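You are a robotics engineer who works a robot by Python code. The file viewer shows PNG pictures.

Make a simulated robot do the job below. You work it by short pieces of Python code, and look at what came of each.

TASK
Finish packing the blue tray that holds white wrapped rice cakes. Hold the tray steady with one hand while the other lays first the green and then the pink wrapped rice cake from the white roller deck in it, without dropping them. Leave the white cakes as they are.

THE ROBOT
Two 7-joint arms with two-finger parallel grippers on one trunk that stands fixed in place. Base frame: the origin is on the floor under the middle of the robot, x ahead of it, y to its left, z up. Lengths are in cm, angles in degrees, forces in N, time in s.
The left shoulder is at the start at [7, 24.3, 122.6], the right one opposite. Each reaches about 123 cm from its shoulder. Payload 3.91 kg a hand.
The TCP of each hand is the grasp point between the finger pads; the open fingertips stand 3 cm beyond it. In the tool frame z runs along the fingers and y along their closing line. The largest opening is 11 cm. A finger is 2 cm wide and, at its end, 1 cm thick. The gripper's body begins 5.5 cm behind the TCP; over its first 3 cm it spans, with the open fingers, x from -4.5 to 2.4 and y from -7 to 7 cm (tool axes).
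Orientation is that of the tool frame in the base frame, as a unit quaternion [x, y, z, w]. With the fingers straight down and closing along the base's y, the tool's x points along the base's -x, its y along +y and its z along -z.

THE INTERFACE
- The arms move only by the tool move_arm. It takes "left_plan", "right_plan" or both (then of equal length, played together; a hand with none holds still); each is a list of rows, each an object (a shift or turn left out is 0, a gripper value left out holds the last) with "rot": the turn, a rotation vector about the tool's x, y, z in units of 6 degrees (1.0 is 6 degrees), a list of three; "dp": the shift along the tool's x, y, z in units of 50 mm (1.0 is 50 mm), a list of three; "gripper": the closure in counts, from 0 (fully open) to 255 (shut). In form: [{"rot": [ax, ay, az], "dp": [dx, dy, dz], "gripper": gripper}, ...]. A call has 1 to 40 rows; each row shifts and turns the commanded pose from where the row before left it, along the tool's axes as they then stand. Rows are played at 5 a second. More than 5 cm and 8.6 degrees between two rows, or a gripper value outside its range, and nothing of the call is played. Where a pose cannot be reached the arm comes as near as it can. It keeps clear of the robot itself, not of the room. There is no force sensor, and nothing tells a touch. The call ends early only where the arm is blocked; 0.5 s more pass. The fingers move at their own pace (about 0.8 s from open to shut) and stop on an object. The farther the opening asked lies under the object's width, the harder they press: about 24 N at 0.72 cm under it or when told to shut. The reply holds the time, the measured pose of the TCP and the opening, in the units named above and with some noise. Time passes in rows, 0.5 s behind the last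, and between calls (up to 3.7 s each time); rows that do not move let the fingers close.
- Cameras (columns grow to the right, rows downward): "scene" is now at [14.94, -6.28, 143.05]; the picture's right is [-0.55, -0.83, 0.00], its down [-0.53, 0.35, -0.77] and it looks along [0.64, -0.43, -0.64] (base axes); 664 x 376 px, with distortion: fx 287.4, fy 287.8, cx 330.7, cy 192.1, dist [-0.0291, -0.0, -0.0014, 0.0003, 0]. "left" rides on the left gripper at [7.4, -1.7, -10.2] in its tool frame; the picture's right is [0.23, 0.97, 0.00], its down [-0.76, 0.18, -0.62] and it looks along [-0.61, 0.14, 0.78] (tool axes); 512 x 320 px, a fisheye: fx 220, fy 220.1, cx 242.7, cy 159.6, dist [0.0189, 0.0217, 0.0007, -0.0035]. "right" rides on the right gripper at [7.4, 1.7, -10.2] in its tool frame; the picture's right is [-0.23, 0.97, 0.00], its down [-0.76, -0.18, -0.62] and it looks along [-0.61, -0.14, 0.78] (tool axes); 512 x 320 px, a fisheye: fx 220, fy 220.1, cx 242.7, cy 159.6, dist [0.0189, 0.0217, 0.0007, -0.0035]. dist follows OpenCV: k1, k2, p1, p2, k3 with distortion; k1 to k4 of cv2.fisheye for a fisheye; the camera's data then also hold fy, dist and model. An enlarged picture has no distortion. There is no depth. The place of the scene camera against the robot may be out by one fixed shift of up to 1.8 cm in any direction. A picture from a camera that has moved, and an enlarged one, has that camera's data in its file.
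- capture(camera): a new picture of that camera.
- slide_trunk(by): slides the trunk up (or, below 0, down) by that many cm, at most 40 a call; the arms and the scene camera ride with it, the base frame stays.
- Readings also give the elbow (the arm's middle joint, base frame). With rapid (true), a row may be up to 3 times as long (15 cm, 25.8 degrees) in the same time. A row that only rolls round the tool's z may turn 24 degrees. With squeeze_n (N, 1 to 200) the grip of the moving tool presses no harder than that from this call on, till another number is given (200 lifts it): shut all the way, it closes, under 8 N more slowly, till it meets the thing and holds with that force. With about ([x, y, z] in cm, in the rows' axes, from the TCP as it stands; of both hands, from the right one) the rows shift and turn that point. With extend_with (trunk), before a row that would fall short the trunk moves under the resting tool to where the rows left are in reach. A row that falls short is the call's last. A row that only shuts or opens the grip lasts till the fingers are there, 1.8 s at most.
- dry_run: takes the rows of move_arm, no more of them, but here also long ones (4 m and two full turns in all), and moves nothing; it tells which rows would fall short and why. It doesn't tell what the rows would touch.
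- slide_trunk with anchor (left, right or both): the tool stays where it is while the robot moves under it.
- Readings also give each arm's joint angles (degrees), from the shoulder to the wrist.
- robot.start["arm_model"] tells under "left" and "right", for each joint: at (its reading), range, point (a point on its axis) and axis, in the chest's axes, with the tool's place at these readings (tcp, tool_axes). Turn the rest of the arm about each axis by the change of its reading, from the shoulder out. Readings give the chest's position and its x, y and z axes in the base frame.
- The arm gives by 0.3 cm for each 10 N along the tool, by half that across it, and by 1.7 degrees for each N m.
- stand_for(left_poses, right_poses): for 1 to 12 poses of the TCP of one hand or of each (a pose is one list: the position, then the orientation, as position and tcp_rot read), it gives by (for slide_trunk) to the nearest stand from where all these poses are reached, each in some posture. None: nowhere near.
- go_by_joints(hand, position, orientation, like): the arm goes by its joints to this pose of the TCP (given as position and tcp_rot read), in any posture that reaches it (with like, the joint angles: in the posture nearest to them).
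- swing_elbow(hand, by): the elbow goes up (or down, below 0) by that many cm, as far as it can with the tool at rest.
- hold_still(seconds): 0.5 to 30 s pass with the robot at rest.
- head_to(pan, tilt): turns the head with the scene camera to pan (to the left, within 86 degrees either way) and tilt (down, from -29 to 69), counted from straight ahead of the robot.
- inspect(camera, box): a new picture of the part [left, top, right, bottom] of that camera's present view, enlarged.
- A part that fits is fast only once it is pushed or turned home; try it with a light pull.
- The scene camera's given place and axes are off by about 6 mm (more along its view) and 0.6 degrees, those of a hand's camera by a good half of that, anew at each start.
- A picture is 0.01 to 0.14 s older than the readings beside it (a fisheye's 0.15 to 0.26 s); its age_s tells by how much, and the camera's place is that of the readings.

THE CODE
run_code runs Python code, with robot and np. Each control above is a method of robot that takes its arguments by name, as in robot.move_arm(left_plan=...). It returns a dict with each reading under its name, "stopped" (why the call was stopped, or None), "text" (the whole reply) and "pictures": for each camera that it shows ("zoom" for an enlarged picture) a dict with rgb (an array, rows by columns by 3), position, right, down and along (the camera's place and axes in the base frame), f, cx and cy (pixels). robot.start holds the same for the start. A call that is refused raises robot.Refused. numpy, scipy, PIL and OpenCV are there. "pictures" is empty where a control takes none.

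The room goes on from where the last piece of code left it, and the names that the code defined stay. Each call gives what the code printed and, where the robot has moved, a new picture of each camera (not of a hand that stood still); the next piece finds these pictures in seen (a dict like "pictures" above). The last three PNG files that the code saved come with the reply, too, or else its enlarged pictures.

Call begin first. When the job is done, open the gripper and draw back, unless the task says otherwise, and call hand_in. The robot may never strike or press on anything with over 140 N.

Request:
begin()

```text
The code runs in /workdir/runs/start0.
clock: 0.0
left_position: [82.97, -3.78, 108.94]
left_tcp_rot: [0.0, 1.0, 0.001, 0.001]
left_finger_gap: 11.0
left_joint angles: [75.7, 17.5, -62.8, 88.0, 74.1, -111.3, 64.2]
left_elbow: [58.27, 37.53, 111.26]
right_position: [58.23, -52.27, 110.12]
right_tcp_rot: [0.0, 1.0, 0.0, 0.0]
right_finger_gap: 11.01
right_joint angles: [-9.9, 112.1, 5.0, 121.2, 105.9, -74.0, 31.9]
right_elbow: [14.26, -74.03, 142.26]
trunk travel left (down, up): [-67.1, 26.9]
chest position: [1.08, -0.43, 122.58]
chest axes: [[1.0, 0.0, -0.0087], [0.0, 1.0, 0.0038], [0.0087, -0.0038, 1.0]]
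head pan, tilt: [-33.4, 39.1]
at 0 s; pictures: scene, right, left
```

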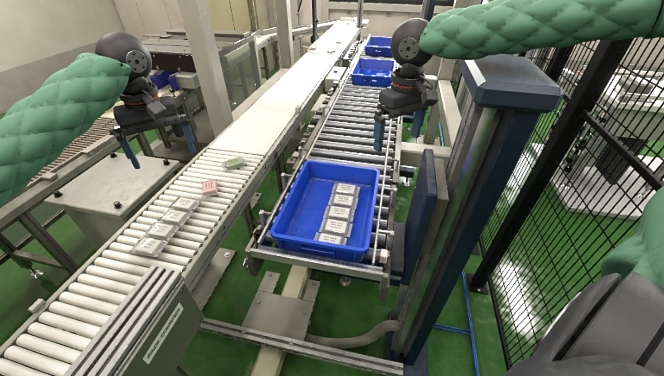

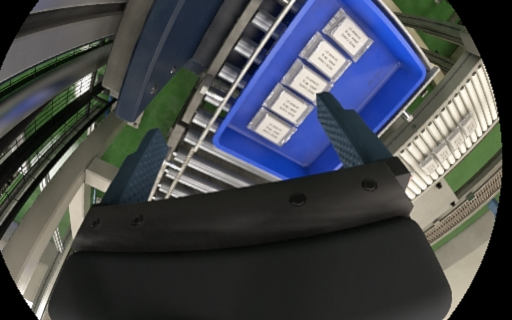

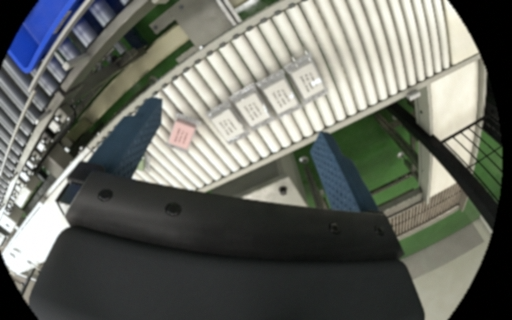

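```python
print(robot.start.keys())
for k,v in robot.start.items():
    if k not in('pictures','text'): print(k, v)
for c,p in robot.start['pictures'].items():
    print(c,{k:(v if k!='rgb' else v.shape) for k,v in p.items()})
a=robot.inspect(camera='scene',box=[130,130,280,270])
b=robot.inspect(camera='scene',box=[240,140,420,290])
print(a['text']); print(b['text'])
```

```text
dict_keys(['stopped', 'text', 'clock', 'left_position', 'left_tcp_rot', 'left_finger_gap', 'left_joint angles', 'left_elbow', 'right_position', 'right_tcp_rot', 'right_finger_gap', 'right_joint angles', 'right_elbow', 'trunk travel left (down, up)', 'chest position', 'chest axes', 'head pan, tilt', 'pictures', 'arm_model'])
stopped None
clock 0.0
left_position [82.97, -3.78, 108.94]
left_tcp_rot [0.0, 1.0, 0.001, 0.001]
left_finger_gap 11.0
left_joint angles [75.7, 17.5, -62.8, 88.0, 74.1, -111.3, 64.2]
left_elbow [58.27, 37.53, 111.26]
right_position [58.23, -52.27, 110.12]
right_tcp_rot [0.0, 1.0, 0.0, 0.0]
right_finger_gap 11.01
right_joint angles [-9.9, 112.1, 5.0, 121.2, 105.9, -74.0, 31.9]
right_elbow [14.26, -74.03, 142.26]
trunk travel left (down, up) [-67.1, 26.9]
chest position [1.08, -0.43, 122.58]
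chest axes [[1.0, 0.0, -0.0087], [0.0, 1.0, 0.0038], [0.0087, -0.0038, 1.0]]
head pan, tilt [-33.4, 39.1]
arm_model {'left': {'at': [75.71, 17.45, -62.84, 88.04, 74.14, -111.28, 64.24], 'range': [[-66.0, 170.0], [-23.0, 147.0], [-147.0, 147.0], [2.0, 144.0], [-164.0, 164.0], [-115.0, 115.0], [-172.0, 172.0]], 'point': [[5.93, 16.05, 0.07], [5.93, 24.71, 0.03], [20.96, 29.56, -3.67], [57.4, 37.74, -10.9], [67.17, 25.59, -5.81], [80.72, -2.81, 6.92], [80.82, -2.84, 1.42]], 'axis': [[0.0, -1.0, 0.0038], [0.2383, 0.0036, 0.9712], [-0.9265, -0.2991, 0.2285], [-0.0791, -0.4388, -0.8951], [-0.3994, 0.8367, -0.3748], [-0.9002, -0.4352, -0.0123], [-0.0167, 0.0061, 0.9998]], 'slides': [False, False, False, False, False, False, False], 'tcp': [81.04, -2.93, -12.08], 'tool_axes': [[-0.9999, -0.0007, -0.0167], [-0.0006, 1.0, -0.0061], [0.0167, -0.0061, -0.9998]]}, 'right': {'at': [-9.85, 112.11, 4.98, 121.18, 105.88, -74.02, 31.9], 'range': [[-66.0, 170.0], [-23.0, 147.0], [-147.0, 147.0], [2.0, 144.0], [-164.0, 164.0], [-115.0, 115.0], [-172.0, 172.0]], 'point': [[5.93, -15.13, 0.18], [5.93, -23.79, 0.22], [6.92, -38.8, 6.3], [12.93, -73.7, 20.18], [28.14, -68.48, 16.98], [56.0, -51.28, 7.99], [56.09, -51.32, 2.49]], 'axis': [[0.0, -1.0, 0.0038], [-0.9867, 0.0006, 0.1625], [0.0611, -0.9251, 0.3748], [0.0644, 0.3784, 0.9234], [0.8205, 0.5066, -0.2648], [0.5287, -0.8487, 0.0145], [0.0169, -0.0065, -0.9998]], 'slides': [False, False, False, False, False, False, False], 'tcp': [56.32, -51.41, -11.01], 'tool_axes': [[-0.9999, -0.0005, -0.0169], [-0.0004, 1.0, -0.0065], [0.0169, -0.0065, -0.9998]]}}
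scene {'position': array([ 14.94,  -6.28, 143.05]), 'right': array([-0.5509, -0.8346,  0.0017]), 'down': array([-0.5331,  0.3504, -0.7701]), 'along': array([ 0.6421, -0.4251, -0.638 ]), 'f': 287.4, 'cx': 330.7, 'cy': 192.1, 'fy': 287.8, 'dist': array([-0.0291, -0.    , -0.0014,  0.0003,  0.    ]), 'model': 'radial', 'age_s': 0.112, 'rgb': (376, 664, 3)}
right {'position': array([ 50.82, -50.55, 120.22]), 'right': array([0.2257, 0.9741, 0.001 ]), 'down': array([ 0.7627, -0.1774,  0.622 ]), 'along': array([ 0.6061, -0.1397, -0.7831]), 'f': 220.0, 'cx': 242.7, 'cy': 159.6, 'fy': 220.1, 'dist': array([ 0.0189,  0.0217,  0.0007, -0.0035]), 'model': 'fisheye', 'age_s': 0.229, 'rgb': (320, 512, 3)}
left {'position': array([ 75.49,  -5.49, 119.1 ]), 'right': array([-2.279e-01,  9.737e-01, -1.000e-04]), 'down': array([0.7625, 0.1785, 0.6219]), 'along': array([ 0.6055,  0.1418, -0.7832]), 'f': 220.0, 'cx': 242.7, 'cy': 159.6, 'fy': 220.1, 'dist': array([ 0.0189,  0.0217,  0.0007, -0.0035]), 'model': 'fisheye', 'age_s': 0.221, 'rgb': (320, 512, 3)}
2.65 times; it has an f, cx and cy of its own
2.50 times; it has an f, cx and cy of its own
at 0 s; pictures: 002_zoom.png, 003_zoom.png
```

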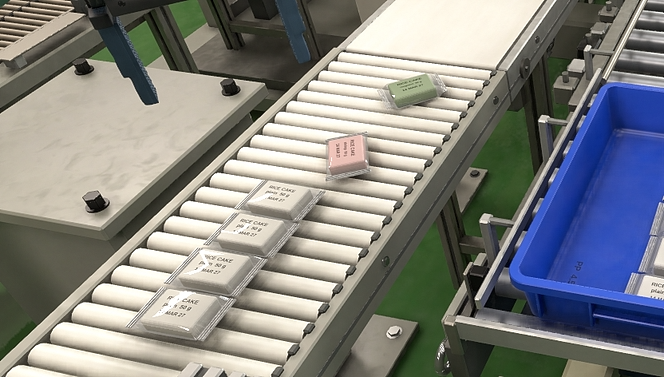

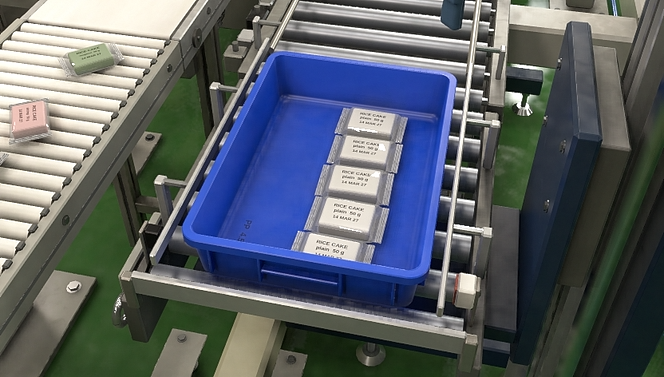

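```python
import cv2, numpy as np
from scipy.spatial.transform import Rotation as Rot
from PIL import Image
np.set_printoptions(precision=2,suppress=True)
def ray(p,u,v):
    fy=p.get('fy',p['f'])
    K=np.array([[p['f'],0,p['cx']],[0,fy,p['cy']],[0,0,1.]])
    pt=np.array([[[u,v]]],float)
    m=p.get('model')
    if m=='fisheye':
        xd,yd=(u-p['cx'])/p['f'],(v-p['cy'])/fy
        td=np.hypot(xd,yd); k=p['dist']; t=td
        for _ in range(20):
            t=td/(1+k[0]*t**2+k[1]*t**4+k[2]*t**6+k[3]*t**8)
        s=np.sin(t)/max(td,1e-9)
        d=np.array([xd*s,yd*s,np.cos(t)])
    elif p.get('dist') is not None and np.any(p['dist']):
        x,y=cv2.undistortPoints(pt,K,np.array(p['dist'],float))[0,0]; d=np.array([x,y,1])
    else:
        d=np.array([(u-p['cx'])/p['f'],(v-p['cy'])/fy,1])
    w=d[0]*np.array(p['right'])+d[1]*np.array(p['down'])+d[2]*np.array(p['along'])
    return np.array(p['position'],float),w/np.linalg.norm(w)
def proj(p,X):
    X=np.array(X,float)-p['position']
    c=np.array([X@p['right'],X@p['down'],X@p['along']]); fy=p.get('fy',p['f'])
    if p.get('model')=='fisheye':
        r=np.hypot(c[0],c[1]); t=np.arctan2(r,c[2]);k=p['dist']
        td=t*(1+k[0]*t**2+k[1]*t**4+k[2]*t**6+k[3]*t**8)
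        return np.array([p['cx']+p['f']*td*c[0]/r,p['cy']+fy*td*c[1]/r])
    x,y=c[0]/c[2],c[1]/c[2]
    if p.get('dist') is not None and np.any(p['dist']):
        k=p['dist'];r2=x*x+y*y;s=1+k[0]*r2+k[1]*r2*r2
        x,y=x*s+2*k[2]*x*y+k[3]*(r2+2*x*x),y*s+k[2]*(r2+2*y*y)+2*k[3]*x*y
    return np.array([p['cx']+p['f']*x,p['cy']+fy*y])
def atz(p,u,v,z):
    o,d=ray(p,u,v); return o+d*(z-o[2])/d[2]
def tri(*obs):
    A=np.zeros((3,3));b=np.zeros(3);R=[]
    for p,u,v in obs:
        o,d=ray(p,u,v);M=np.eye(3)-np.outer(d,d);A+=M;b+=M@o;R.append((o,M))
    X=np.linalg.solve(A,b)
    return X,[round(float(np.linalg.norm(M@(X-o))),2) for o,M in R]
S0=robot.start['pictures']
zs1=a['pictures']['zoom'];zs2=b['pictures']['zoom']
print({k:v for k,v in zs1.items() if k!='rgb'})
zl=robot.inspect(camera='left',box=[120,40,340,180])['pictures']['zoom']
zr=robot.inspect(camera='right',box=[190,0,450,190])['pictures']['zoom']
```

```text
{'position': array([ 14.94,  -6.28, 143.05]), 'right': array([-0.55, -0.83,  0.  ]), 'down': array([-0.53,  0.35, -0.77]), 'along': array([ 0.64, -0.43, -0.64]), 'f': 761.2, 'cx': 669.8, 'cy': 166.1, 'age_s': 0.112}
at 0 s; pictures: 004_zoom.png, 005_zoom.png
```

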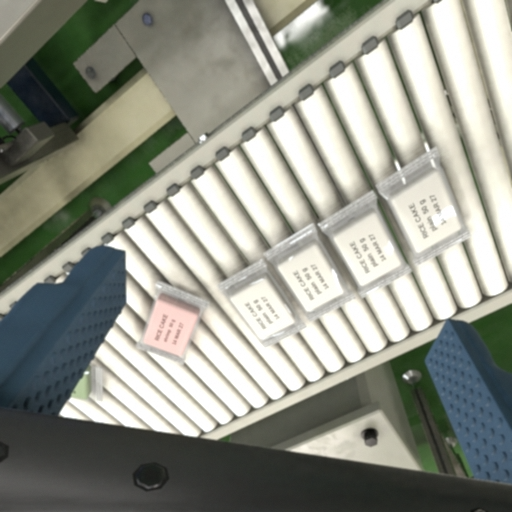

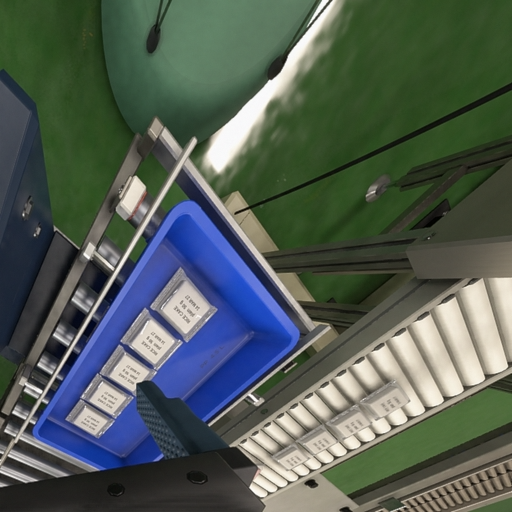

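```python
for z in (zl,zr,zs2): print({k:v for k,v in z.items() if k!='rgb'})
print('pink',tri((zs1,347,154),(zl,171,325)))
print('white1',tri((zs1,279,197),(zl,260,308)))
print('white4',tri((zs1,181,311),(zl,423,211)))
print('tray whites',tri((zs2,369,120),(zr,92,420)),tri((zs2,346,217),(zr,153,342)))
print('corners',tri((zs2,424,279),(zr,187,203)),tri((zs2,184,236),(zr,299,338)),tri((zs2,453,75),(zr,35,437)))
```

```text
{'position': array([ 75.49,  -5.49, 119.1 ]), 'right': array([-0.23,  0.97, -0.  ]), 'down': array([0.76, 0.18, 0.62]), 'along': array([ 0.61,  0.14, -0.78]), 'f': 423.3, 'cx': 290.9, 'cy': 375.9, 'age_s': 0.221}
{'position': array([ 50.82, -50.55, 120.22]), 'right': array([0.23, 0.97, 0.  ]), 'down': array([ 0.76, -0.18,  0.62]), 'along': array([ 0.61, -0.14, -0.78]), 'f': 210.1, 'cx': 61.3, 'cy': 450.3, 'age_s': 0.229}
{'position': array([ 14.94,  -6.28, 143.05]), 'right': array([-0.55, -0.83,  0.  ]), 'down': array([-0.53,  0.35, -0.77]), 'along': array([ 0.64, -0.43, -0.64]), 'f': 718.0, 'cx': 333.7, 'cy': 130.3, 'age_s': 0.112}
pink (array([100.57, -12.97,  82.16]), [0.77, 0.77])
white1 (array([95.87, -4.24, 83.05]), [0.47, 0.47])
white4 (array([83.88,  7.63, 82.62]), [0.25, 0.25])
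tray whites (array([ 71.84, -49.4 ,  85.68]), [0.07, 0.07]) (array([ 60.91, -38.28,  84.09]), [0.12, 0.12])
corners (array([ 47.08, -37.28,  88.55]), [0.58, 0.58]) (array([ 63.71, -20.68,  88.84]), [0.12, 0.12]) (array([ 69.18, -59.71,  90.72]), [0.59, 0.59])
at 0 s; pictures: none, as the robot has not moved
```

```python
for n,(u,v) in dict(green=(414,89),pink=(347,154),w1=(279,197),w4=(181,311)).items(): print(n,atz(zs1,u,v,82.6))
print(atz(zl,88,383,82.6), atz(zl,171,325,82.6))
for uv in [(424,279),(184,236),(453,75),(270,53)]: print(atz(zs2,*uv,89.5))
z1=robot.inspect(camera='scene',box=[190,150,260,205])['pictures']['zoom']
z2=robot.inspect(camera='scene',box=[180,20,470,200])['pictures']['zoom']
```

```text
green [109.97 -25.7   82.6 ]
pink [100.26 -13.69  82.6 ]
w1 [96.42 -4.69 82.6 ]
w4 [83.75  7.38 82.6 ]
[109.86 -20.7   82.6 ] [100.1 -12.1  82.6]
[ 46.   -37.01  89.5 ]
[ 63.27 -20.49  89.5 ]
[ 69.71 -60.97  89.5 ]
[ 87.12 -43.78  89.5 ]
at 0 s; pictures: 006_zoom.png, 007_zoom.png
```

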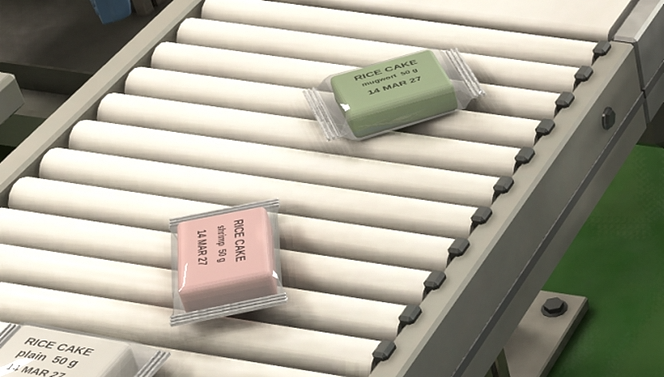

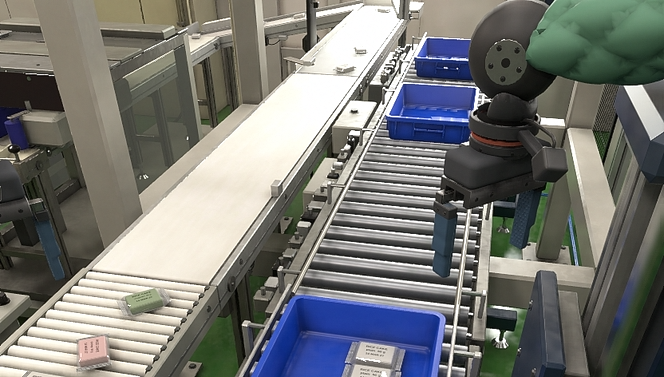

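```python
ST={'last':robot.start}
def upd(r):
    if 'left_position' in r: ST['last']=r
    return r
def pose(h,r=None):
    r=r or ST['last']; return np.array(r[h+'_position'],float),Rot.from_quat(r[h+'_tcp_rot'])
def rows_between(p0,R0,p1,R1,step=3.0,astep=6.0,n=None):
    p0=np.array(p0,float);p1=np.array(p1,float)
    rv=(R0.inv()*R1).as_rotvec()
    if n is None: n=max(1,int(np.ceil(max(np.linalg.norm(p1-p0)/step,np.degrees(np.linalg.norm(rv))/astep))))
    rows=[]
    for i in range(n):
        Ri=R0*Rot.from_rotvec(rv*i/n)
        rows.append({'dp':[float(x) for x in Ri.inv().apply((p1-p0)/n)/5],'rot':[float(x) for x in np.degrees(rv/n)/6]})
    return rows
def show(r):
    for h in('left','right'):
        print(h,r[h+'_position'],r[h+'_tcp_rot'],'gap',r[h+'_finger_gap'],'q',r[h+'_joint angles'],'elb',r[h+'_elbow'])
    print('t',r['clock'],'stopped',r['stopped'],'chest',r['chest position'],r['trunk travel left (down, up)'])
def save(p,name,scale=1):
    im=Image.fromarray(np.array(p['rgb']).astype(np.uint8))
    if scale!=1: im=im.resize((int(im.width*scale),int(im.height*scale)),Image.LANCZOS)
    im.save(name)
print('green ends',atz(z1,318,116,81.6),atz(z1,470,76,81.6))
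print('green top',[atz(z1,*uv,82.8) for uv in [(330,76),(432,50),(455,92),(348,120)]])
print('pink ends',atz(z1,224,210,81.6),atz(z1,229,310,81.6))
print('pink top',[atz(z1,*uv,82.8) for uv in [(178,220),(266,208),(274,276),(180,290)]])
r=upd(robot.head_to(pan=-65,tilt=35)); H1=robot.capture(camera='scene')['pictures']['scene']; save(H1,'h1.png',1.5)
r=upd(robot.head_to(pan=10,tilt=45)); H2=robot.capture(camera='scene')['pictures']['scene']; save(H2,'h2.png',1.5)
r=upd(robot.head_to(pan=-22,tilt=39)); show(r)
```

```text
green ends [111.4  -21.47  81.6 ] [110.63 -29.87  81.6 ]
green top [array([113.01, -22.93,  82.8 ]), array([112.48, -28.57,  82.8 ]), array([107.69, -28.16,  82.8 ]), array([108.26, -22.41,  82.8 ])]
pink ends [105.61 -14.8   81.6 ] [ 97.38 -12.78  81.6 ]
pink top [array([104.26, -12.47,  82.8 ]), array([102.84, -16.46,  82.8 ]), array([ 97.16, -15.19,  82.8 ]), array([ 98.57, -11.1 ,  82.8 ])]
left [82.98, -3.76, 108.92] [0.0, 1.0, 0.001, 0.0] gap 11.0 q [75.7, 17.4, -62.9, 88.0, 74.1, -111.3, 64.2] elb [58.27, 37.53, 111.26]
right [58.24, -52.24, 110.12] [0.0, 1.0, 0.0, -0.001] gap 11.01 q [-9.9, 112.1, 5.1, 121.2, 105.9, -74.1, 31.9] elb [14.26, -74.03, 142.26]
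t 4.6 stopped None chest [1.08, -0.43, 122.58] [-67.1, 26.9]
at 5 s; pictures: scene, h1.png, h2.png
```

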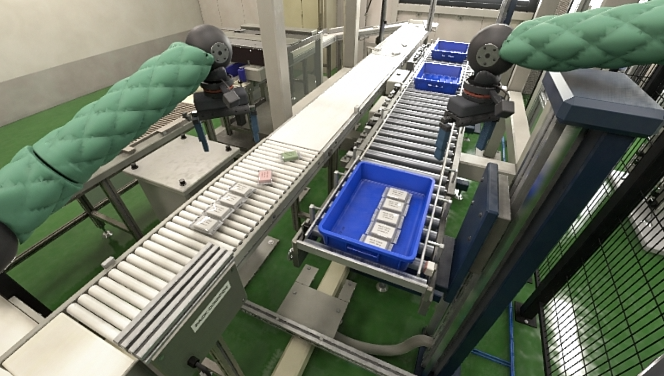

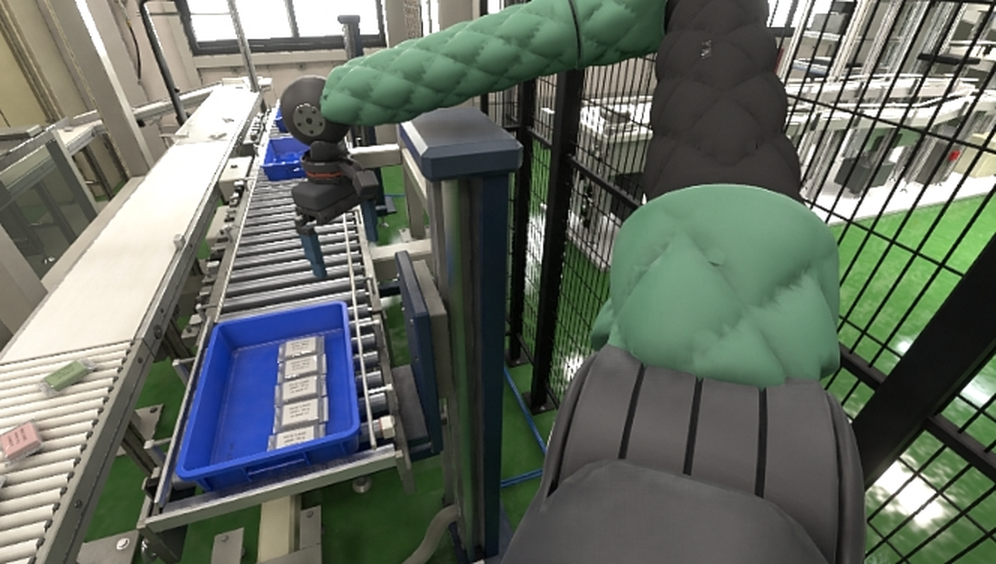

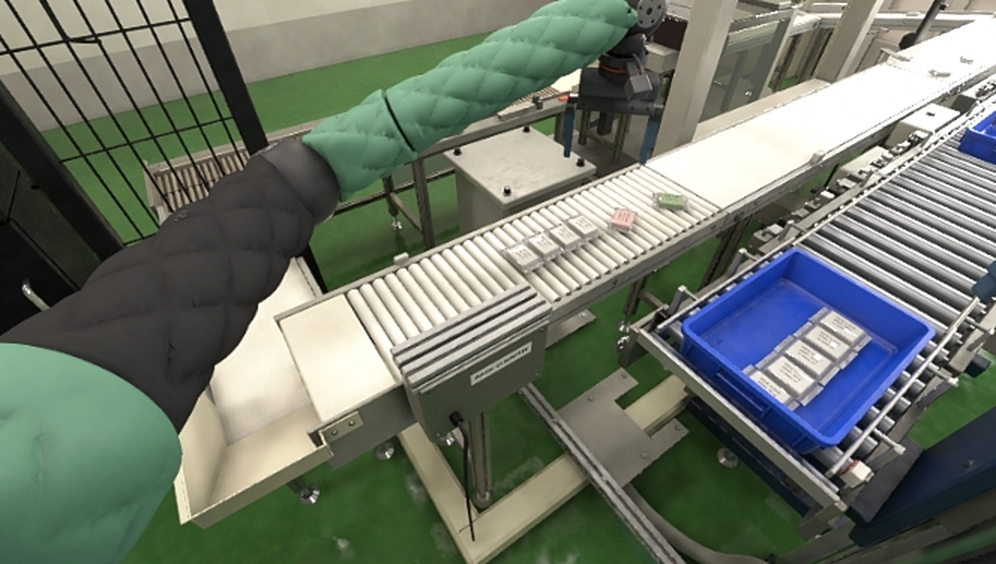

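```python
H3=robot.capture(camera='scene')['pictures']['scene']
r=upd(robot.slide_trunk(by=18)); show(r)
H3b=robot.capture(camera='scene')['pictures']['scene']
r=upd(robot.head_to(pan=-65,tilt=45)); H1b=robot.capture(camera='scene')['pictures']['scene']; save(H1b,'h1b.png',1.5)
r=upd(robot.head_to(pan=10,tilt=50)); H2b=robot.capture(camera='scene')['pictures']['scene']; save(H2b,'h2b.png',1.5)
r=upd(robot.head_to(pan=-22,tilt=45))
```

```text
left [83.05, -3.67, 126.95] [0.0, 1.0, 0.002, 0.0] gap 11.0 q [75.8, 17.5, -62.8, 88.1, 74.3, -111.4, 64.4] elb [58.63, 37.18, 129.23]
right [58.37, -52.34, 127.96] [0.0, 1.0, 0.0, -0.001] gap 11.01 q [-9.8, 111.9, 5.1, 121.2, 105.9, -74.3, 31.9] elb [14.28, -74.13, 159.9]
t 7.4 stopped None chest [1.3, -0.58, 140.39] [-85.1, 8.9]
at 12 s; pictures: scene, right, left, h1b.png, h2b.png
```

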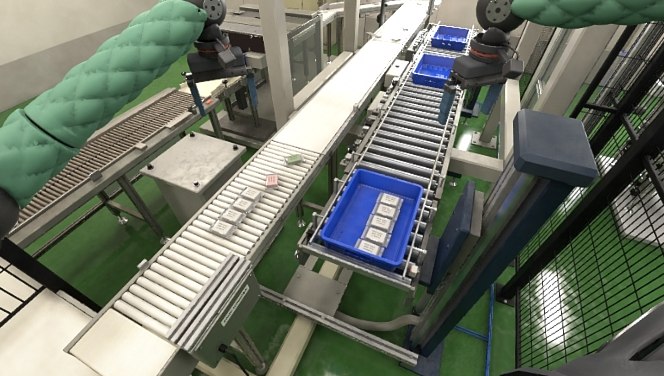

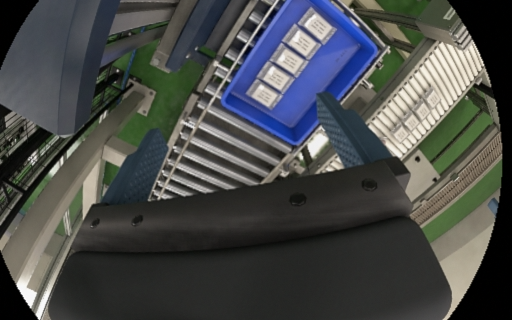

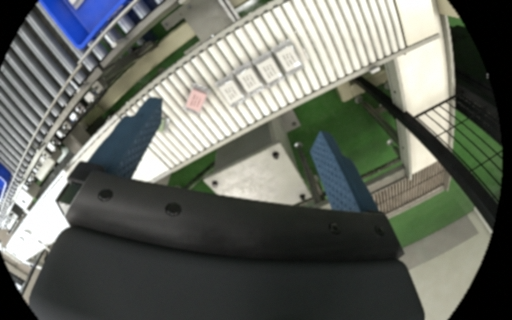

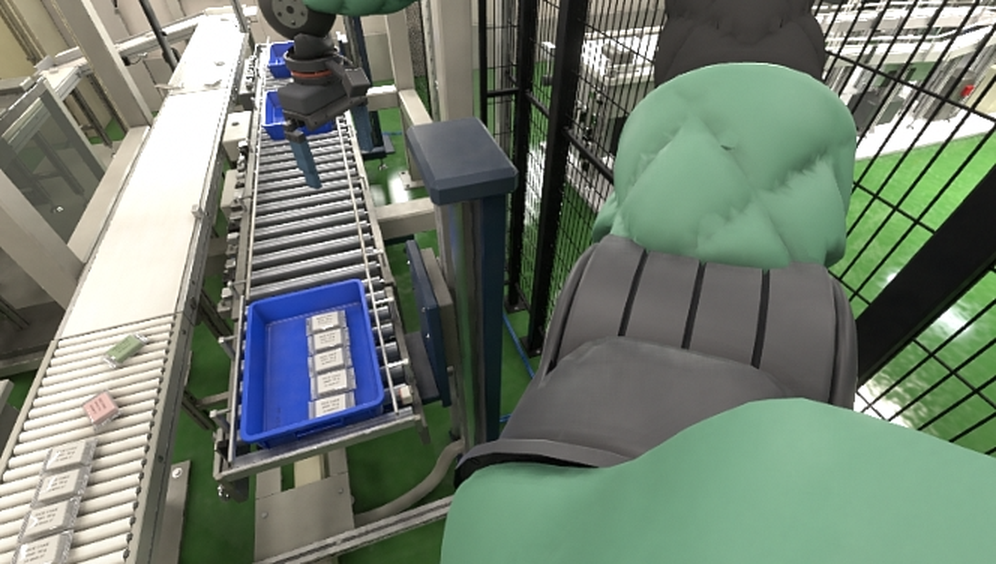

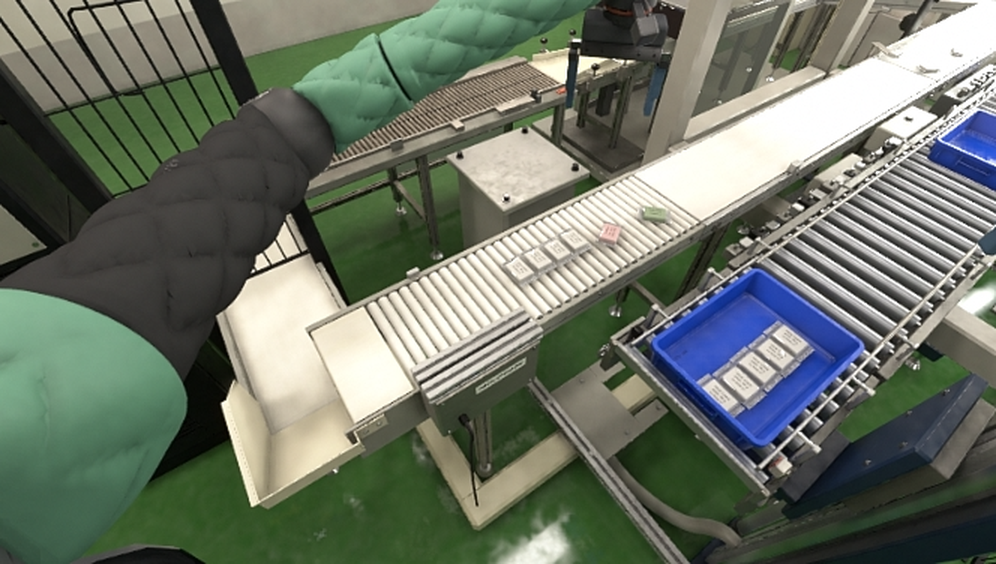

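```python
def s(uv): return (uv[0]/1.5,uv[1]/1.5)
for n,a_,b_ in [('pil near L',(428,150),(436,183)),('pil near R',(515,143),(511,168)),('pil far L',(404,124),(410,126)),('pil far R',(475,108),(477,118)),('plate far top',(400,252),(411,240)),('plate near top',(420,316),(431,306)),('tray nearL',(178,470),(241,440)),('tray farR',(348,302),(359,281))]:
    print(n,tri((H1,*s(a_)),(H1b,*s(b_))))
for n,a_,b_ in [('box farR',(527,283),(523,309)),('box nearR',(551,306),(542,329)),('box farL',(391,349),(412,371)),('box nearL',(411,388),(428,404)),('green',(671,200),(655,212)),('pink',(624,216),(610,231)),('trayfarL',(793,249),(755,268)),('traynearL',(683,326),(652,345)),('traynearR',(830,445),(762,445)),('trayfarR',(935,330),(863,345))]:
    print(n,tri((H2,*s(a_)),(H2b,*s(b_))))
```

```text
pil near L (array([ 40.13, -53.76, 127.25]), [0.0, 0.0])
pil near R (array([ 32.77, -63.2 , 126.5 ]), [0.02, 0.02])
pil far L (array([ 58.05, -73.72, 123.58]), [0.07, 0.07])
pil far R (array([ 44.29, -74.42, 127.46]), [0.16, 0.16])
plate far top (array([ 56.37, -66.08, 102.32]), [0.22, 0.22])
plate near top (array([ 43.46, -52.73, 101.17]), [0.08, 0.08])
tray nearL (array([ 61.1 , -20.5 ,  92.55]), [0.29, 0.29])
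tray farR (array([ 68.64, -61.16,  89.69]), [0.48, 0.48])
box farR (array([63.41,  4.85, 95.05]), [0.11, 0.11])
box nearR (array([60.62,  0.84, 93.54]), [0.04, 0.04])
box farL (array([46.65, 20.73, 96.68]), [0.02, 0.02])
box nearL (array([42.09, 16.81, 95.58]), [0.07, 0.07])
green (array([113.9 , -25.99,  80.33]), [0.02, 0.02])
pink (array([100.44, -13.19,  83.46]), [0.06, 0.06])
trayfarL (array([ 89.07, -44.73,  87.65]), [0.04, 0.04])
traynearL (array([ 62.58, -19.71,  90.57]), [0.09, 0.09])
traynearR (array([ 48.23, -38.67,  86.3 ]), [0.0, 0.0])
trayfarR (array([ 70.7 , -61.47,  88.32]), [0.19, 0.19])
at 12 s; pictures: none, as the robot has not moved
```

```python
AM=robot.start['arm_model']
def fk(h,q,chest=None,axes=None):
    m=AM[h]; r=ST['last']
    chest=np.array(r['chest position'] if chest is None else chest,float); A=np.array(r['chest axes'] if axes is None else axes,float).T
    R=Rot.identity(); t=np.zeros(3); pts=[]
    for i in range(7):
        p=np.array(m['point'][i]);ax=np.array(m['axis'][i]);ax=ax/np.linalg.norm(ax)
        pts.append(R.apply(p)+t)
        Ri=Rot.from_rotvec(ax*np.radians(q[i]-m['at'][i]))
        t=t+R.apply(p-Ri.apply(p)); R=R*Ri
    tcp=R.apply(m['tcp'])+t
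    Rt=Rot.from_matrix(A)*R*Rot.from_matrix(np.array(m['tool_axes']).T)
    pts=np.array(pts+[tcp])@A.T+chest
    return pts,Rt
r=ST['last']
for h in('left','right'):
    pts,Rt=fk(h,r[h+'_joint angles']); print(pts,Rt.as_quat(),r[h+'_position'])
U=np.array([.7071,-.7071,0]);W=np.array([.7071,.7071,0]);Z=np.array([0,0,1.])
def uw(p): return np.array([p@U,p@W,p[2]])
def xyz(u,w,z): return u*U+w*W+z*Z
for p in [(40.1,-53.8,127),(32.8,-63.2,127),(44.3,-74.4,127),(43.5,-52.7,102),(56.4,-66,102),(63.4,4.85,96),(60.6,.84,95),(46.6,20.7,96),(42,16.8,96),(47,-37.5,89),(63.3,-20.7,89),(70,-61,89),(87,-44,89)]: print(p,uw(np.array(p)))
BOX={'pillar':((65,87,-23,-8.5,0,128)),'plate':(67,88,-10,-5.5,60,103),'counter':(16,44,40.5,49.5,70,97)}
def dbox(P,b):
    Q=np.stack([P@U,P@W,P[:,2]],1);lo=np.array(b[0::2]);hi=np.array(b[1::2])
    return np.linalg.norm(np.maximum(np.maximum(lo-Q,Q-hi),0),axis=1)
def chain(pts):
    idx=[1,3,5,7];return np.concatenate([np.linspace(pts[a],pts[b],15) for a,b in zip(idx[:-1],idx[1:])])
def clear(h,q=None,chest=None):
    q=ST['last'][h+'_joint angles'] if q is None else q
    P=chain(fk(h,q,chest)[0]); return {k:round(float(dbox(P,b).min()),1) for k,b in BOX.items()}
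print(clear('right'),clear('right',robot.start['right_joint angles'],robot.start['chest position']))
def down(head,tilt=0):
    # head: heading of the tool's -x (the side away from the camera); tilt>0 leans the fingers toward that heading
    return Rot.from_euler('z',head,degrees=True)*Rot.from_euler('y',-tilt,degrees=True)*Rot.from_quat([0,1,0,0])
print(down(0,30).as_matrix())
p0,R0=pose('right')
d=robot.dry_run(right_plan=rows_between(p0,R0,[52,-32,122],down(45)));print(d['text'])
```

```text
[[  7.21  15.49 140.48]
 [  7.21  24.15 140.47]
 [ 22.2   29.05 136.68]
 [ 58.57  37.36 129.23]
 [ 68.35  25.18 134.23]
 [ 81.92  -3.28 146.79]
 [ 81.97  -3.28 141.29]
 [ 82.07  -3.29 127.79]] [-0.  1. -0.  0.] [82.87, -3.7, 126.92]
[[  7.21 -15.69 140.47]
 [  7.21 -24.35 140.48]
 [  8.22 -39.41 146.44]
 [ 14.27 -74.41 160.04]
 [ 29.46 -69.15 156.8 ]
 [ 57.25 -51.84 147.81]
 [ 57.28 -51.85 142.31]
 [ 57.37 -51.88 128.8 ]] [-0.  1. -0.  0.] [58.35, -52.2, 128.11]
(40.1, -53.8, 127) [ 66.4   -9.69 127.  ]
(32.8, -63.2, 127) [ 67.88 -21.5  127.  ]
(44.3, -74.4, 127) [ 83.93 -21.28 127.  ]
(43.5, -52.7, 102) [ 68.02  -6.51 102.  ]
(56.4, -66, 102) [ 86.55  -6.79 102.  ]
(63.4, 4.85, 96) [41.4  48.26 96.  ]
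(60.6, 0.84, 95) [42.26 43.44 95.  ]
(46.6, 20.7, 96) [18.31 47.59 96.  ]
(42, 16.8, 96) [17.82 41.58 96.  ]
(47, -37.5, 89) [59.75  6.72 89.  ]
(63.3, -20.7, 89) [59.4  30.12 89.  ]
(70, -61, 89) [92.63  6.36 89.  ]
(87, -44, 89) [92.63 30.41 89.  ]
{'pillar': 12.4, 'plate': 27.5, 'counter': 58.8} {'pillar': 5.1, 'plate': 12.2, 'counter': 51.3}
[[-0.87  0.    0.5 ]
 [ 0.    1.    0.  ]
 [-0.5   0.   -0.87]]
every row is in reach
at 12 s; pictures: scene
```

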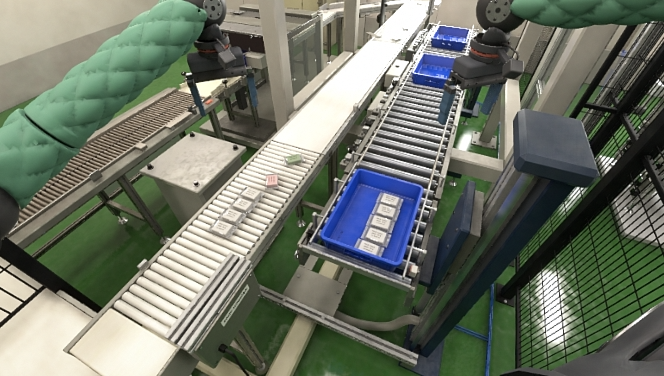

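```python
from scipy.optimize import least_squares
def ik(h,p,R,q0,chest=None,elbow=None,wq=0.002):
    rg=np.array(AM[h]['range']);q0=np.clip(np.array(q0,float),rg[:,0]+1.1,rg[:,1]-1.1)
    def f(q):
        pts,Rt=fk(h,q,chest)
        e=[pts[7]-p,np.degrees((Rt*R.inv()).as_rotvec())*.5,wq*(q-q0)]
        if elbow is not None: e.append(0.01*(pts[3]-elbow))
        return np.concatenate(e)
    s=least_squares(f,q0,bounds=(rg[:,0]+1,rg[:,1]-1))
    return s.x,np.linalg.norm(f(s.x)[:6])
def family(h,p,R,chest,n=25,seed=0):
    rg=np.array(AM[h]['range']);rs=np.random.RandomState(seed);out=[]
    for i in range(n):
        q,e=ik(h,np.array(p,float),R,rs.uniform(rg[:,0],rg[:,1])*.8,chest)
        if e<.3: out.append(q)
    out.sort(key=lambda q:fk(h,q,chest)[0][3][2])
    for q in out: print(np.round(q),'elb',np.round(fk(h,q,chest)[0][3]),'marg',round(min((q-rg[:,0]).min(),(rg[:,1]-q).min())),clear(h,q,chest))
    return out
ch=[1,-.4,112]
print('right hold');fr=family('right',[52,-32.5,89],down(45),ch)
print('left green');R=down(-5,42);fl=family('left',np.array([110.5,-25.5,81.6])-2.3*R.apply([0,0,1]),R,ch)
```

```text
right hold
[  31.   59.  -27.  136.   76. -114.   13.] elb [ 25. -70.  89.] marg 1 {'pillar': 0.0, 'plate': 3.8, 'counter': 31.0}
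[  31.   59.  -27.  136.   76. -114.   13.] elb [ 25. -70.  89.] marg 1 {'pillar': 0.0, 'plate': 3.8, 'counter': 31.0}
[  31.   59.  -27.  136. -104.  114. -167.] elb [ 25. -70.  89.] marg 1 {'pillar': 0.0, 'plate': 3.8, 'counter': 31.0}
[  31.   59.  -27.  136.   76. -114.   13.] elb [ 25. -70.  89.] marg 1 {'pillar': 0.0, 'plate': 3.8, 'counter': 31.0}
[  35.   63.  -32.  136.   78. -110.   14.] elb [ 25. -71.  92.] marg 5 {'pillar': 0.0, 'plate': 3.2, 'counter': 31.0}
[  36.   64.  -35.  136.   79. -108.   15.] elb [ 25. -72.  93.] marg 7 {'pillar': 0.0, 'plate': 3.0, 'counter': 31.0}
[  40.   66.  -39.  136.   80. -105.   15.] elb [ 25. -73.  95.] marg 8 {'pillar': 0.0, 'plate': 2.7, 'counter': 31.0}
[  48.   69.  -49.  136.   81. -101.   16.] elb [ 25. -74.  99.] marg 8 {'pillar': 0.0, 'plate': 2.4, 'counter': 31.0}
[ 52.  70. -53. 136.  82. -99.  16.] elb [ 25. -74. 101.] marg 8 {'pillar': 0.0, 'plate': 2.5, 'counter': 31.0}
[  65.   73.  -68.  136.  -96.   94. -163.] elb [ 25. -75. 105.] marg 8 {'pillar': 0.0, 'plate': 4.0, 'counter': 31.0}
[  77.   73.  -81.  136.  -95.   90. -163.] elb [ 25. -75. 108.] marg 8 {'pillar': 0.0, 'plate': 5.4, 'counter': 31.0}
[-65. 109.  56. 136.  89. -77.  18.] elb [ 27. -74. 119.] marg 1 {'pillar': 0.0, 'plate': 9.7, 'counter': 31.0}
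[ -32.  140.    9.  136.  -77.   40. -166.] elb [ 32. -59. 146.] marg 6 {'pillar': 4.8, 'plate': 19.0, 'counter': 31.0}
left green
[ 68. -22. -30.  28.  -2. -59.  34.] elb [54.  2. 96.] marg 1 {'pillar': 53.4, 'plate': 51.0, 'counter': 0.0}
[ 68. -22. -30.  28.  -2. -59.  34.] elb [54.  2. 96.] marg 1 {'pillar': 53.4, 'plate': 51.0, 'counter': 0.0}
[ 68. -22. -30.  28.  -2. -59.  34.] elb [54.  2. 96.] marg 1 {'pillar': 53.4, 'plate': 51.0, 'counter': 0.0}
[ 68. -22. -30.  28.  -2. -59.  34.] elb [54.  2. 96.] marg 1 {'pillar': 53.4, 'plate': 51.0, 'counter': 0.0}
[ 68. -22. -30.  28.  -2. -59.  34.] elb [54.  2. 96.] marg 1 {'pillar': 53.4, 'plate': 51.0, 'counter': 0.0}
[ 68. -22. -30.  28.  -2. -59.  34.] elb [54.  2. 96.] marg 1 {'pillar': 53.4, 'plate': 51.0, 'counter': 0.0}
[ 68. -22. -30.  28.  -2. -59.  34.] elb [54.  2. 96.] marg 1 {'pillar': 53.4, 'plate': 51.0, 'counter': 0.0}
[ 68. -22. -30.  28.  -2. -59.  34.] elb [54.  2. 96.] marg 1 {'pillar': 53.4, 'plate': 51.0, 'counter': 0.0}
[ 68. -22. -30.  28.  -2. -59.  34.] elb [54.  2. 96.] marg 1 {'pillar': 53.4, 'plate': 51.0, 'counter': 0.0}
[ 68. -22. -30.  28.  -2. -59.  34.] elb [54.  2. 96.] marg 1 {'pillar': 53.4, 'plate': 51.0, 'counter': 0.0}
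[ 70. -19. -44.  28.  10. -59.  38.] elb [55.  4. 97.] marg 4 {'pillar': 54.7, 'plate': 52.1, 'counter': 0.3}
[ 71. -19. -47.  28.  14. -58.  39.] elb [55.  4. 98.] marg 4 {'pillar': 55.0, 'plate': 52.4, 'counter': 0.6}
[  73.  -17.  -61.   28. -154.   57. -137.] elb [56.  6. 99.] marg 6 {'pillar': 55.9, 'plate': 53.3, 'counter': 2.1}
[  76.  -16.  -71.   28. -145.   56. -134.] elb [ 57.   6. 101.] marg 7 {'pillar': 56.4, 'plate': 53.7, 'counter': 3.3}
[  90.  -18. -129.   28.  -90.   43. -125.] elb [ 57.   5. 110.] marg 5 {'pillar': 56.0, 'plate': 53.3, 'counter': 10.8}
[  93.  -21. -146.   28.  -70.   38. -126.] elb [ 57.   3. 112.] marg 1 {'pillar': 54.7, 'plate': 52.2, 'counter': 12.4}
at 12 s; pictures: none, as the robot has not moved
```

```python
import time
def ik_best(h,p,R,chest,seeds,elbow):
    rg=np.array(AM[h]['range']);best=None
    for q0 in seeds:
        def f(q):
            pts,Rt=fk(h,q,chest)
            m=np.maximum(0,8-np.minimum(q-rg[:,0],rg[:,1]-q))
            return np.concatenate([pts[7]-p,np.degrees((Rt*R.inv()).as_rotvec())*.5,0.01*(pts[3]-elbow),0.2*m])
        s_=least_squares(f,np.clip(q0,rg[:,0]+1.1,rg[:,1]-1.1),bounds=(rg[:,0]+1,rg[:,1]-1),max_nfev=40)
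        e=np.linalg.norm(f(s_.x)[:6])
        if e<.6:
            c=min(clear(h,s_.x,chest).values())
            if best is None or c>best[0]: best=(c,s_.x)
    return best
t0=time.time()
for zc in (112,122,132,140):
  for w_ in (12,22):
    for tl in (-25,0,25):
        R=down(45,tl);ch=[1,-.4,zc]
        b_=ik_best('right',xyz(60,w_,88.5),R,ch,[np.array([-10,130,5,125,100,-50,15.])],np.array([30,-20,200]))
        if b_: print(zc,w_,tl,b_[0],np.round(b_[1]),np.round(fk('right',b_[1],ch)[0][3]))
        else: print(zc,w_,tl,None)
print(time.time()-t0)
```

```text
112 12 -25 4.5 [-42. 139.  21. 131. 109. -69.  14.] [ 38. -59. 141.]
112 12 0 3.8 [-30. 139.   6. 137. 102. -39.  13.] [ 31. -59. 146.]
112 12 25 4.1 [-24. 139.  -8. 141.  70.  -9.  36.] [ 27. -60. 148.]
112 22 -25 2.5 [-56. 139.  40. 122. 109. -79.  18.] [ 44. -58. 134.]
112 22 0 5.4 [-42. 139.  24. 129. 103. -47.  18.] [ 38. -58. 141.]
112 22 25 3.3 [-35. 139.  10. 135.  75. -17.  38.] [ 34. -59. 144.]
122 12 -25 7.9 [-55. 139.  23. 128. 100. -64.  20.] [ 43. -58. 143.]
122 12 0 6.1 [-45. 139.   8. 134.  85. -34.  26.] [ 38. -59. 149.]
122 12 25 2.4 [-41. 139.  -5. 138.   7. -13.  94.] [ 36. -60. 151.]
122 22 -25 8.9 [-63. 143.  35. 120. 104. -70.  20.] [ 48. -55. 140.]
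122 22 0 8.8 [-55. 139.  26. 127.  90. -44.  26.] [ 43. -58. 144.]
122 22 25 6.5 [-49. 139.  12. 132.  42. -18.  66.] [ 41. -59. 147.]
132 12 -25 12.8 [-65. 143.  21. 123.  93. -57.  23.] [ 48. -56. 147.]
132 12 0 8.7 [-59. 139.  11. 129.  70. -32.  38.] [ 44. -59. 150.]
132 12 25 4.7 [-56. 139.  -0. 132. -11. -20. 109.] [ 43. -60. 152.]
132 22 -25 None
132 22 0 13.7 [-65. 143.  24. 123.  80. -37.  33.] [ 48. -56. 148.]
132 22 25 9.7 [-62. 140.  14. 127.  18. -20.  86.] [ 46. -58. 149.]
140 12 -25 None
140 12 0 None
140 12 25 0.3 [  57.   76. -100.  126.   46.  -39.   21.] [ 21. -76. 130.]
140 22 -25 None
140 22 0 None
140 22 25 None
2.2019283771514893
at 12 s; pictures: none, as the robot has not moved
```

```python
def go(h,p,R=None,step=3.0,astep=6.0,grip=None,n=None,quiet=False,**kw):
    p0,R0=pose(h); R=R0 if R is None else R
    rows=rows_between(p0,R0,p,R,step,astep,n)
    if grip is not None:
        for x in rows:x['gripper']=grip
    r=upd(robot.move_arm(**{h+'_plan':rows},**kw))
    p1,R1=pose(h)
    print(h,'at',p1,'uw',uw(p1),'err',p1-np.array(p),'ang',round(np.degrees((R1*R.inv()).magnitude()),1),'gap',r[h+'_finger_gap'],'stopped',r['stopped'])
    if not quiet: print('  q',r[h+'_joint angles'],'elb',r[h+'_elbow'],clear(h),'chest',r['chest position'])
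    return r
r=go('right',[57,-40,126],down(20))
print(r['text'])
```

```text
right at [ 56.89 -39.74 126.21] uw [ 68.33  12.13 126.21] err [-0.11  0.26  0.21] ang 0.3 gap 11.01 stopped None
  q [-23.0, 119.7, 17.3, 129.7, 106.1, -66.3, 26.7] elb [21.01, -70.87, 164.78] {'pillar': 20.1, 'plate': 29.4, 'counter': 47.7} chest [1.32, -0.42, 140.44]
clock: 14.2
left_position: [83.01, -3.59, 126.91]
left_tcp_rot: [-0.001, 1.0, 0.001, 0.0]
left_finger_gap: 11.0
left_joint angles: [75.8, 17.5, -62.8, 88.3, 74.3, -111.5, 64.5]
left_elbow: [58.3, 37.15, 129.3]
right_position: [56.89, -39.74, 126.21]
right_tcp_rot: [-0.176, 0.984, -0.001, 0.001]
right_finger_gap: 11.01
right_joint angles: [-23.0, 119.7, 17.3, 129.7, 106.1, -66.3, 26.7]
right_elbow: [21.01, -70.87, 164.78]
right joints allow a turn about the tool's z of: [160.0, -200.0]
trunk travel left (down, up): [-85.1, 8.9]
chest position: [1.32, -0.42, 140.44]
chest axes: [[1.0, 0.0002, -0.0093], [-0.0002, 1.0, 0.0029], [0.0093, -0.0029, 1.0]]
head pan, tilt: [-22.0, 44.9]
at 14 s; pictures: scene, right
```

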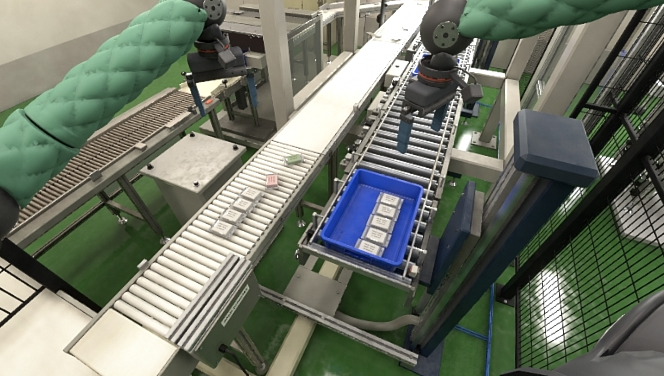

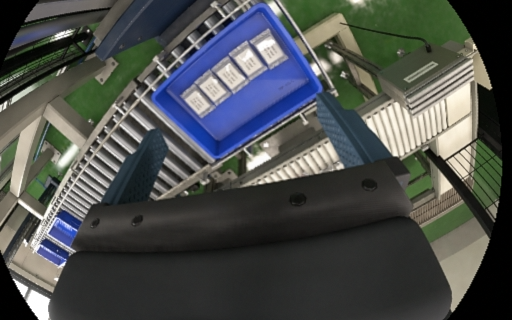

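```python
RV=[robot.inspect(camera='right',box=[140,0,340,170])['pictures']['zoom']]
r=go('right',xyz(63,19,124),down(45))
r=upd(robot.slide_trunk(by=-8)); show(r); print(clear('right'))
r=go('right',xyz(64,19,108),down(45))
RV.append(robot.capture(camera='right')['pictures']['right'])
def projN(p,X):
    X=X-np.array(p['position']);c=np.stack([X@p['right'],X@p['down'],X@p['along']],-1);fy=p.get('fy',p['f'])
    if p.get('model')=='fisheye':
        r=np.hypot(c[...,0],c[...,1])+1e-9;t=np.arctan2(r,c[...,2]);k=p['dist']
        td=t*(1+k[0]*t**2+k[1]*t**4+k[2]*t**6+k[3]*t**8);x=td*c[...,0]/r;y=td*c[...,1]/r
    else:
        x,y=c[...,0]/c[...,2],c[...,1]/c[...,2]
        if p.get('dist') is not None and np.any(p['dist']):
            k=p['dist'];r2=x*x+y*y;s=1+k[0]*r2+k[1]*r2*r2
            x,y=x*s+2*k[2]*x*y+k[3]*(r2+2*x*x),y*s+k[2]*(r2+2*y*y)+2*k[3]*x*y
    return (p['cx']+p['f']*x).astype(np.float32),(p['cy']+fy*y).astype(np.float32)
def ortho(p,z,a,b,sc=20,A=U,B=W,grid=5):
    # picture up = +A, picture left = +B
    aa=a[1]-np.arange(int((a[1]-a[0])*sc))/sc;bb=b[1]-np.arange(int((b[1]-b[0])*sc))/sc
    X=aa[:,None,None]*A+bb[None,:,None]*B+z*Z
    mx,my=projN(p,X);im=cv2.remap(np.array(p['rgb']).astype(np.uint8),mx,my,cv2.INTER_CUBIC)
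    ov=im.copy()
    for g in range(int(np.ceil(a[0])),int(a[1])+1):
        y=int(round((a[1]-g)*sc))
        if g%grid==0: cv2.line(ov,(0,y),(im.shape[1],y),(255,255,0),1);cv2.putText(im,str(g),(2,y-2),0,.45,(255,60,60),1);cv2.putText(ov,str(g),(2,y-2),0,.45,(255,60,60),1)
        else: cv2.line(ov,(0,y),(8,y),(255,255,0),1)
    for g in range(int(np.ceil(b[0])),int(b[1])+1):
        x=int(round((b[1]-g)*sc))
        if g%grid==0: cv2.line(ov,(x,0),(x,im.shape[0]),(255,255,0),1);cv2.putText(im,str(g),(x+2,12),0,.45,(255,60,60),1);cv2.putText(ov,str(g),(x+2,12),0,.45,(255,60,60),1)
        else: cv2.line(ov,(x,0),(x,8),(255,255,0),1)
    return cv2.addWeighted(im,.6,ov,.4,0)
def sv(ims,name): Image.fromarray(np.concatenate(ims,1)).save(name)
sv([ortho(RV[0],89.5,(54,98),(0,36),16),ortho(RV[1],89.5,(54,98),(0,36),16)],'o1.png')
```

```text
right at [ 57.95 -31.51 123.96] uw [ 63.26  18.7  123.96] err [-0.03 -0.4  -0.04] ang 0.3 gap 11.01 stopped None
  q [-34.2, 128.0, 26.9, 130.8, 106.2, -60.5, 11.8] elb [29.02, -65.9, 167.13] {'pillar': 26.7, 'plate': 32.7, 'counter': 40.0} chest [1.48, -0.37, 140.47]
left [82.91, -3.6, 119.01] [0.0, 1.0, 0.002, 0.0] gap 11.0 q [75.9, 17.5, -62.9, 88.3, 74.3, -111.5, 64.6] elb [58.34, 37.35, 121.42]
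right [57.93, -31.37, 116.15] [-0.38, 0.925, 0.001, -0.001] gap 11.01 q [-34.5, 128.0, 27.1, 130.8, 106.2, -60.5, 11.9] elb [29.3, -65.68, 159.27]
t 17.3 stopped None chest [1.2, -0.25, 132.48] [-77.1, 16.9]
{'pillar': 19.5, 'plate': 28.0, 'counter': 34.7}
right at [ 58.51 -31.8  107.71] uw [ 63.86  18.89 107.71] err [-0.18  0.02 -0.29] ang 0.3 gap 11.01 stopped None
  q [-42.6, 130.1, 24.7, 129.7, 97.9, -53.4, 15.3] elb [33.75, -64.68, 156.7] {'pillar': 15.6, 'plate': 25.1, 'counter': 31.1} chest [1.45, -0.27, 132.38]
at 18 s; pictures: scene, right, left, o1.png
```

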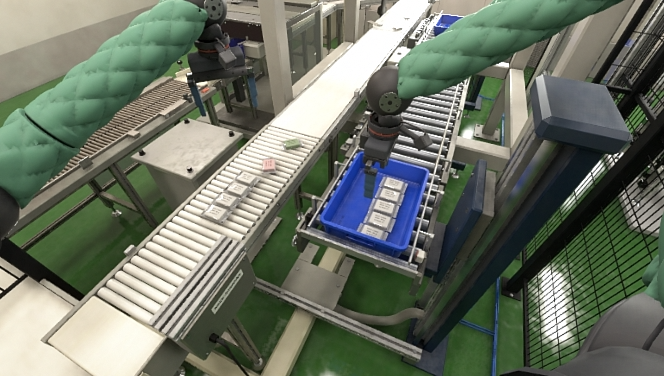

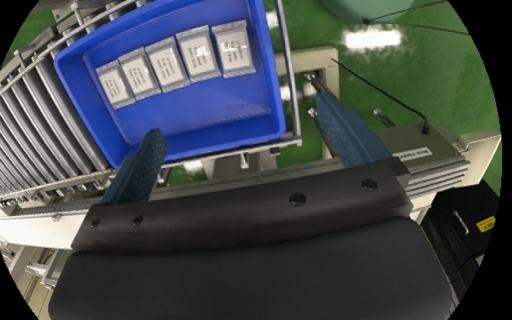

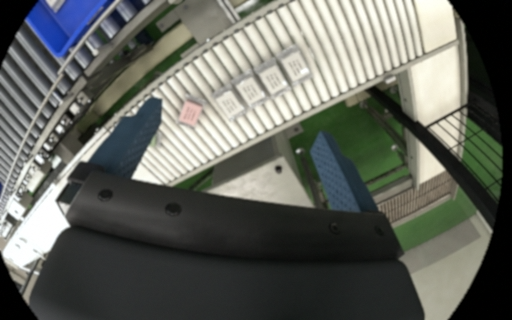

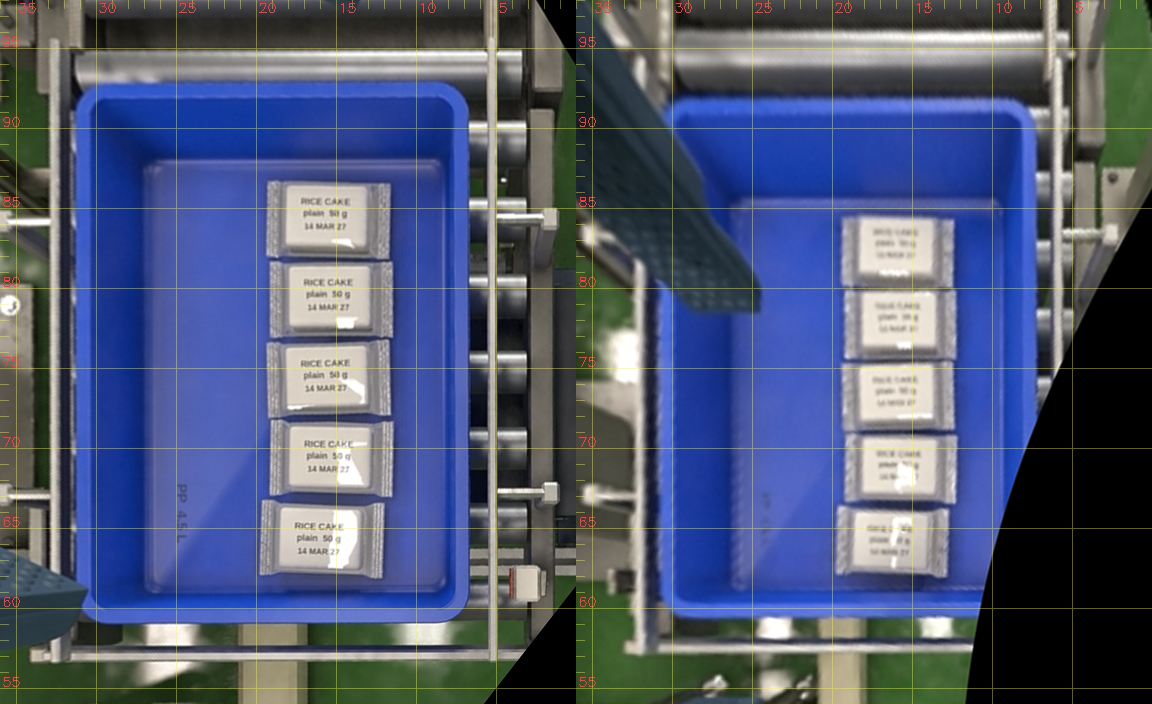

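```python
def cap(c,box=None):
    return robot.capture(camera=c)['pictures'][c] if box is None else robot.inspect(camera=c,box=box)['pictures']['zoom']
r=go('right',xyz(64,19,108),down(45,-20)); robot.hold_still(seconds=.5)
RV.append(cap('right'))
r=go('right',xyz(78,20,108),down(45,-20)); robot.hold_still(seconds=.5)
RV.append(cap('right'))
for p in RV: print(uw(p['position']))
sv([ortho(RV[2],87,(54,98),(0,36),16),ortho(RV[3],87,(54,98),(0,36),16)],'o1.png')
sv([ortho(RV[0],87,(54,98),(0,36),16),ortho(RV[1],87,(54,98),(0,36),16)],'o2.png')
```

```text
right at [ 58.81 -31.87 108.2 ] uw [ 64.12  19.05 108.2 ] err [ 0.12 -0.05  0.2 ] ang 0.5 gap 11.01 stopped None
  q [-47.7, 137.7, 28.8, 124.0, 108.1, -69.5, 13.2] elb [39.62, -59.4, 157.77] {'pillar': 20.3, 'plate': 25.3, 'counter': 31.4} chest [1.45, -0.2, 132.52]
right at [ 69.44 -40.97 107.97] uw [ 78.07  20.13 107.97] err [ 0.14  0.04 -0.03] ang 0.2 gap 11.01 stopped None
  q [-50.4, 135.9, 27.6, 108.4, 108.9, -73.0, -2.3] elb [40.11, -60.53, 155.55] {'pillar': 19.2, 'plate': 26.0, 'counter': 40.8} chest [1.42, -0.21, 132.55]
[ 63.6    6.01 136.38]
[ 61.96  11.59 118.02]
[ 62.45  15.54 120.33]
[ 76.24  16.67 120.05]
at 22 s; pictures: scene, right, o1.png, o2.png
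```

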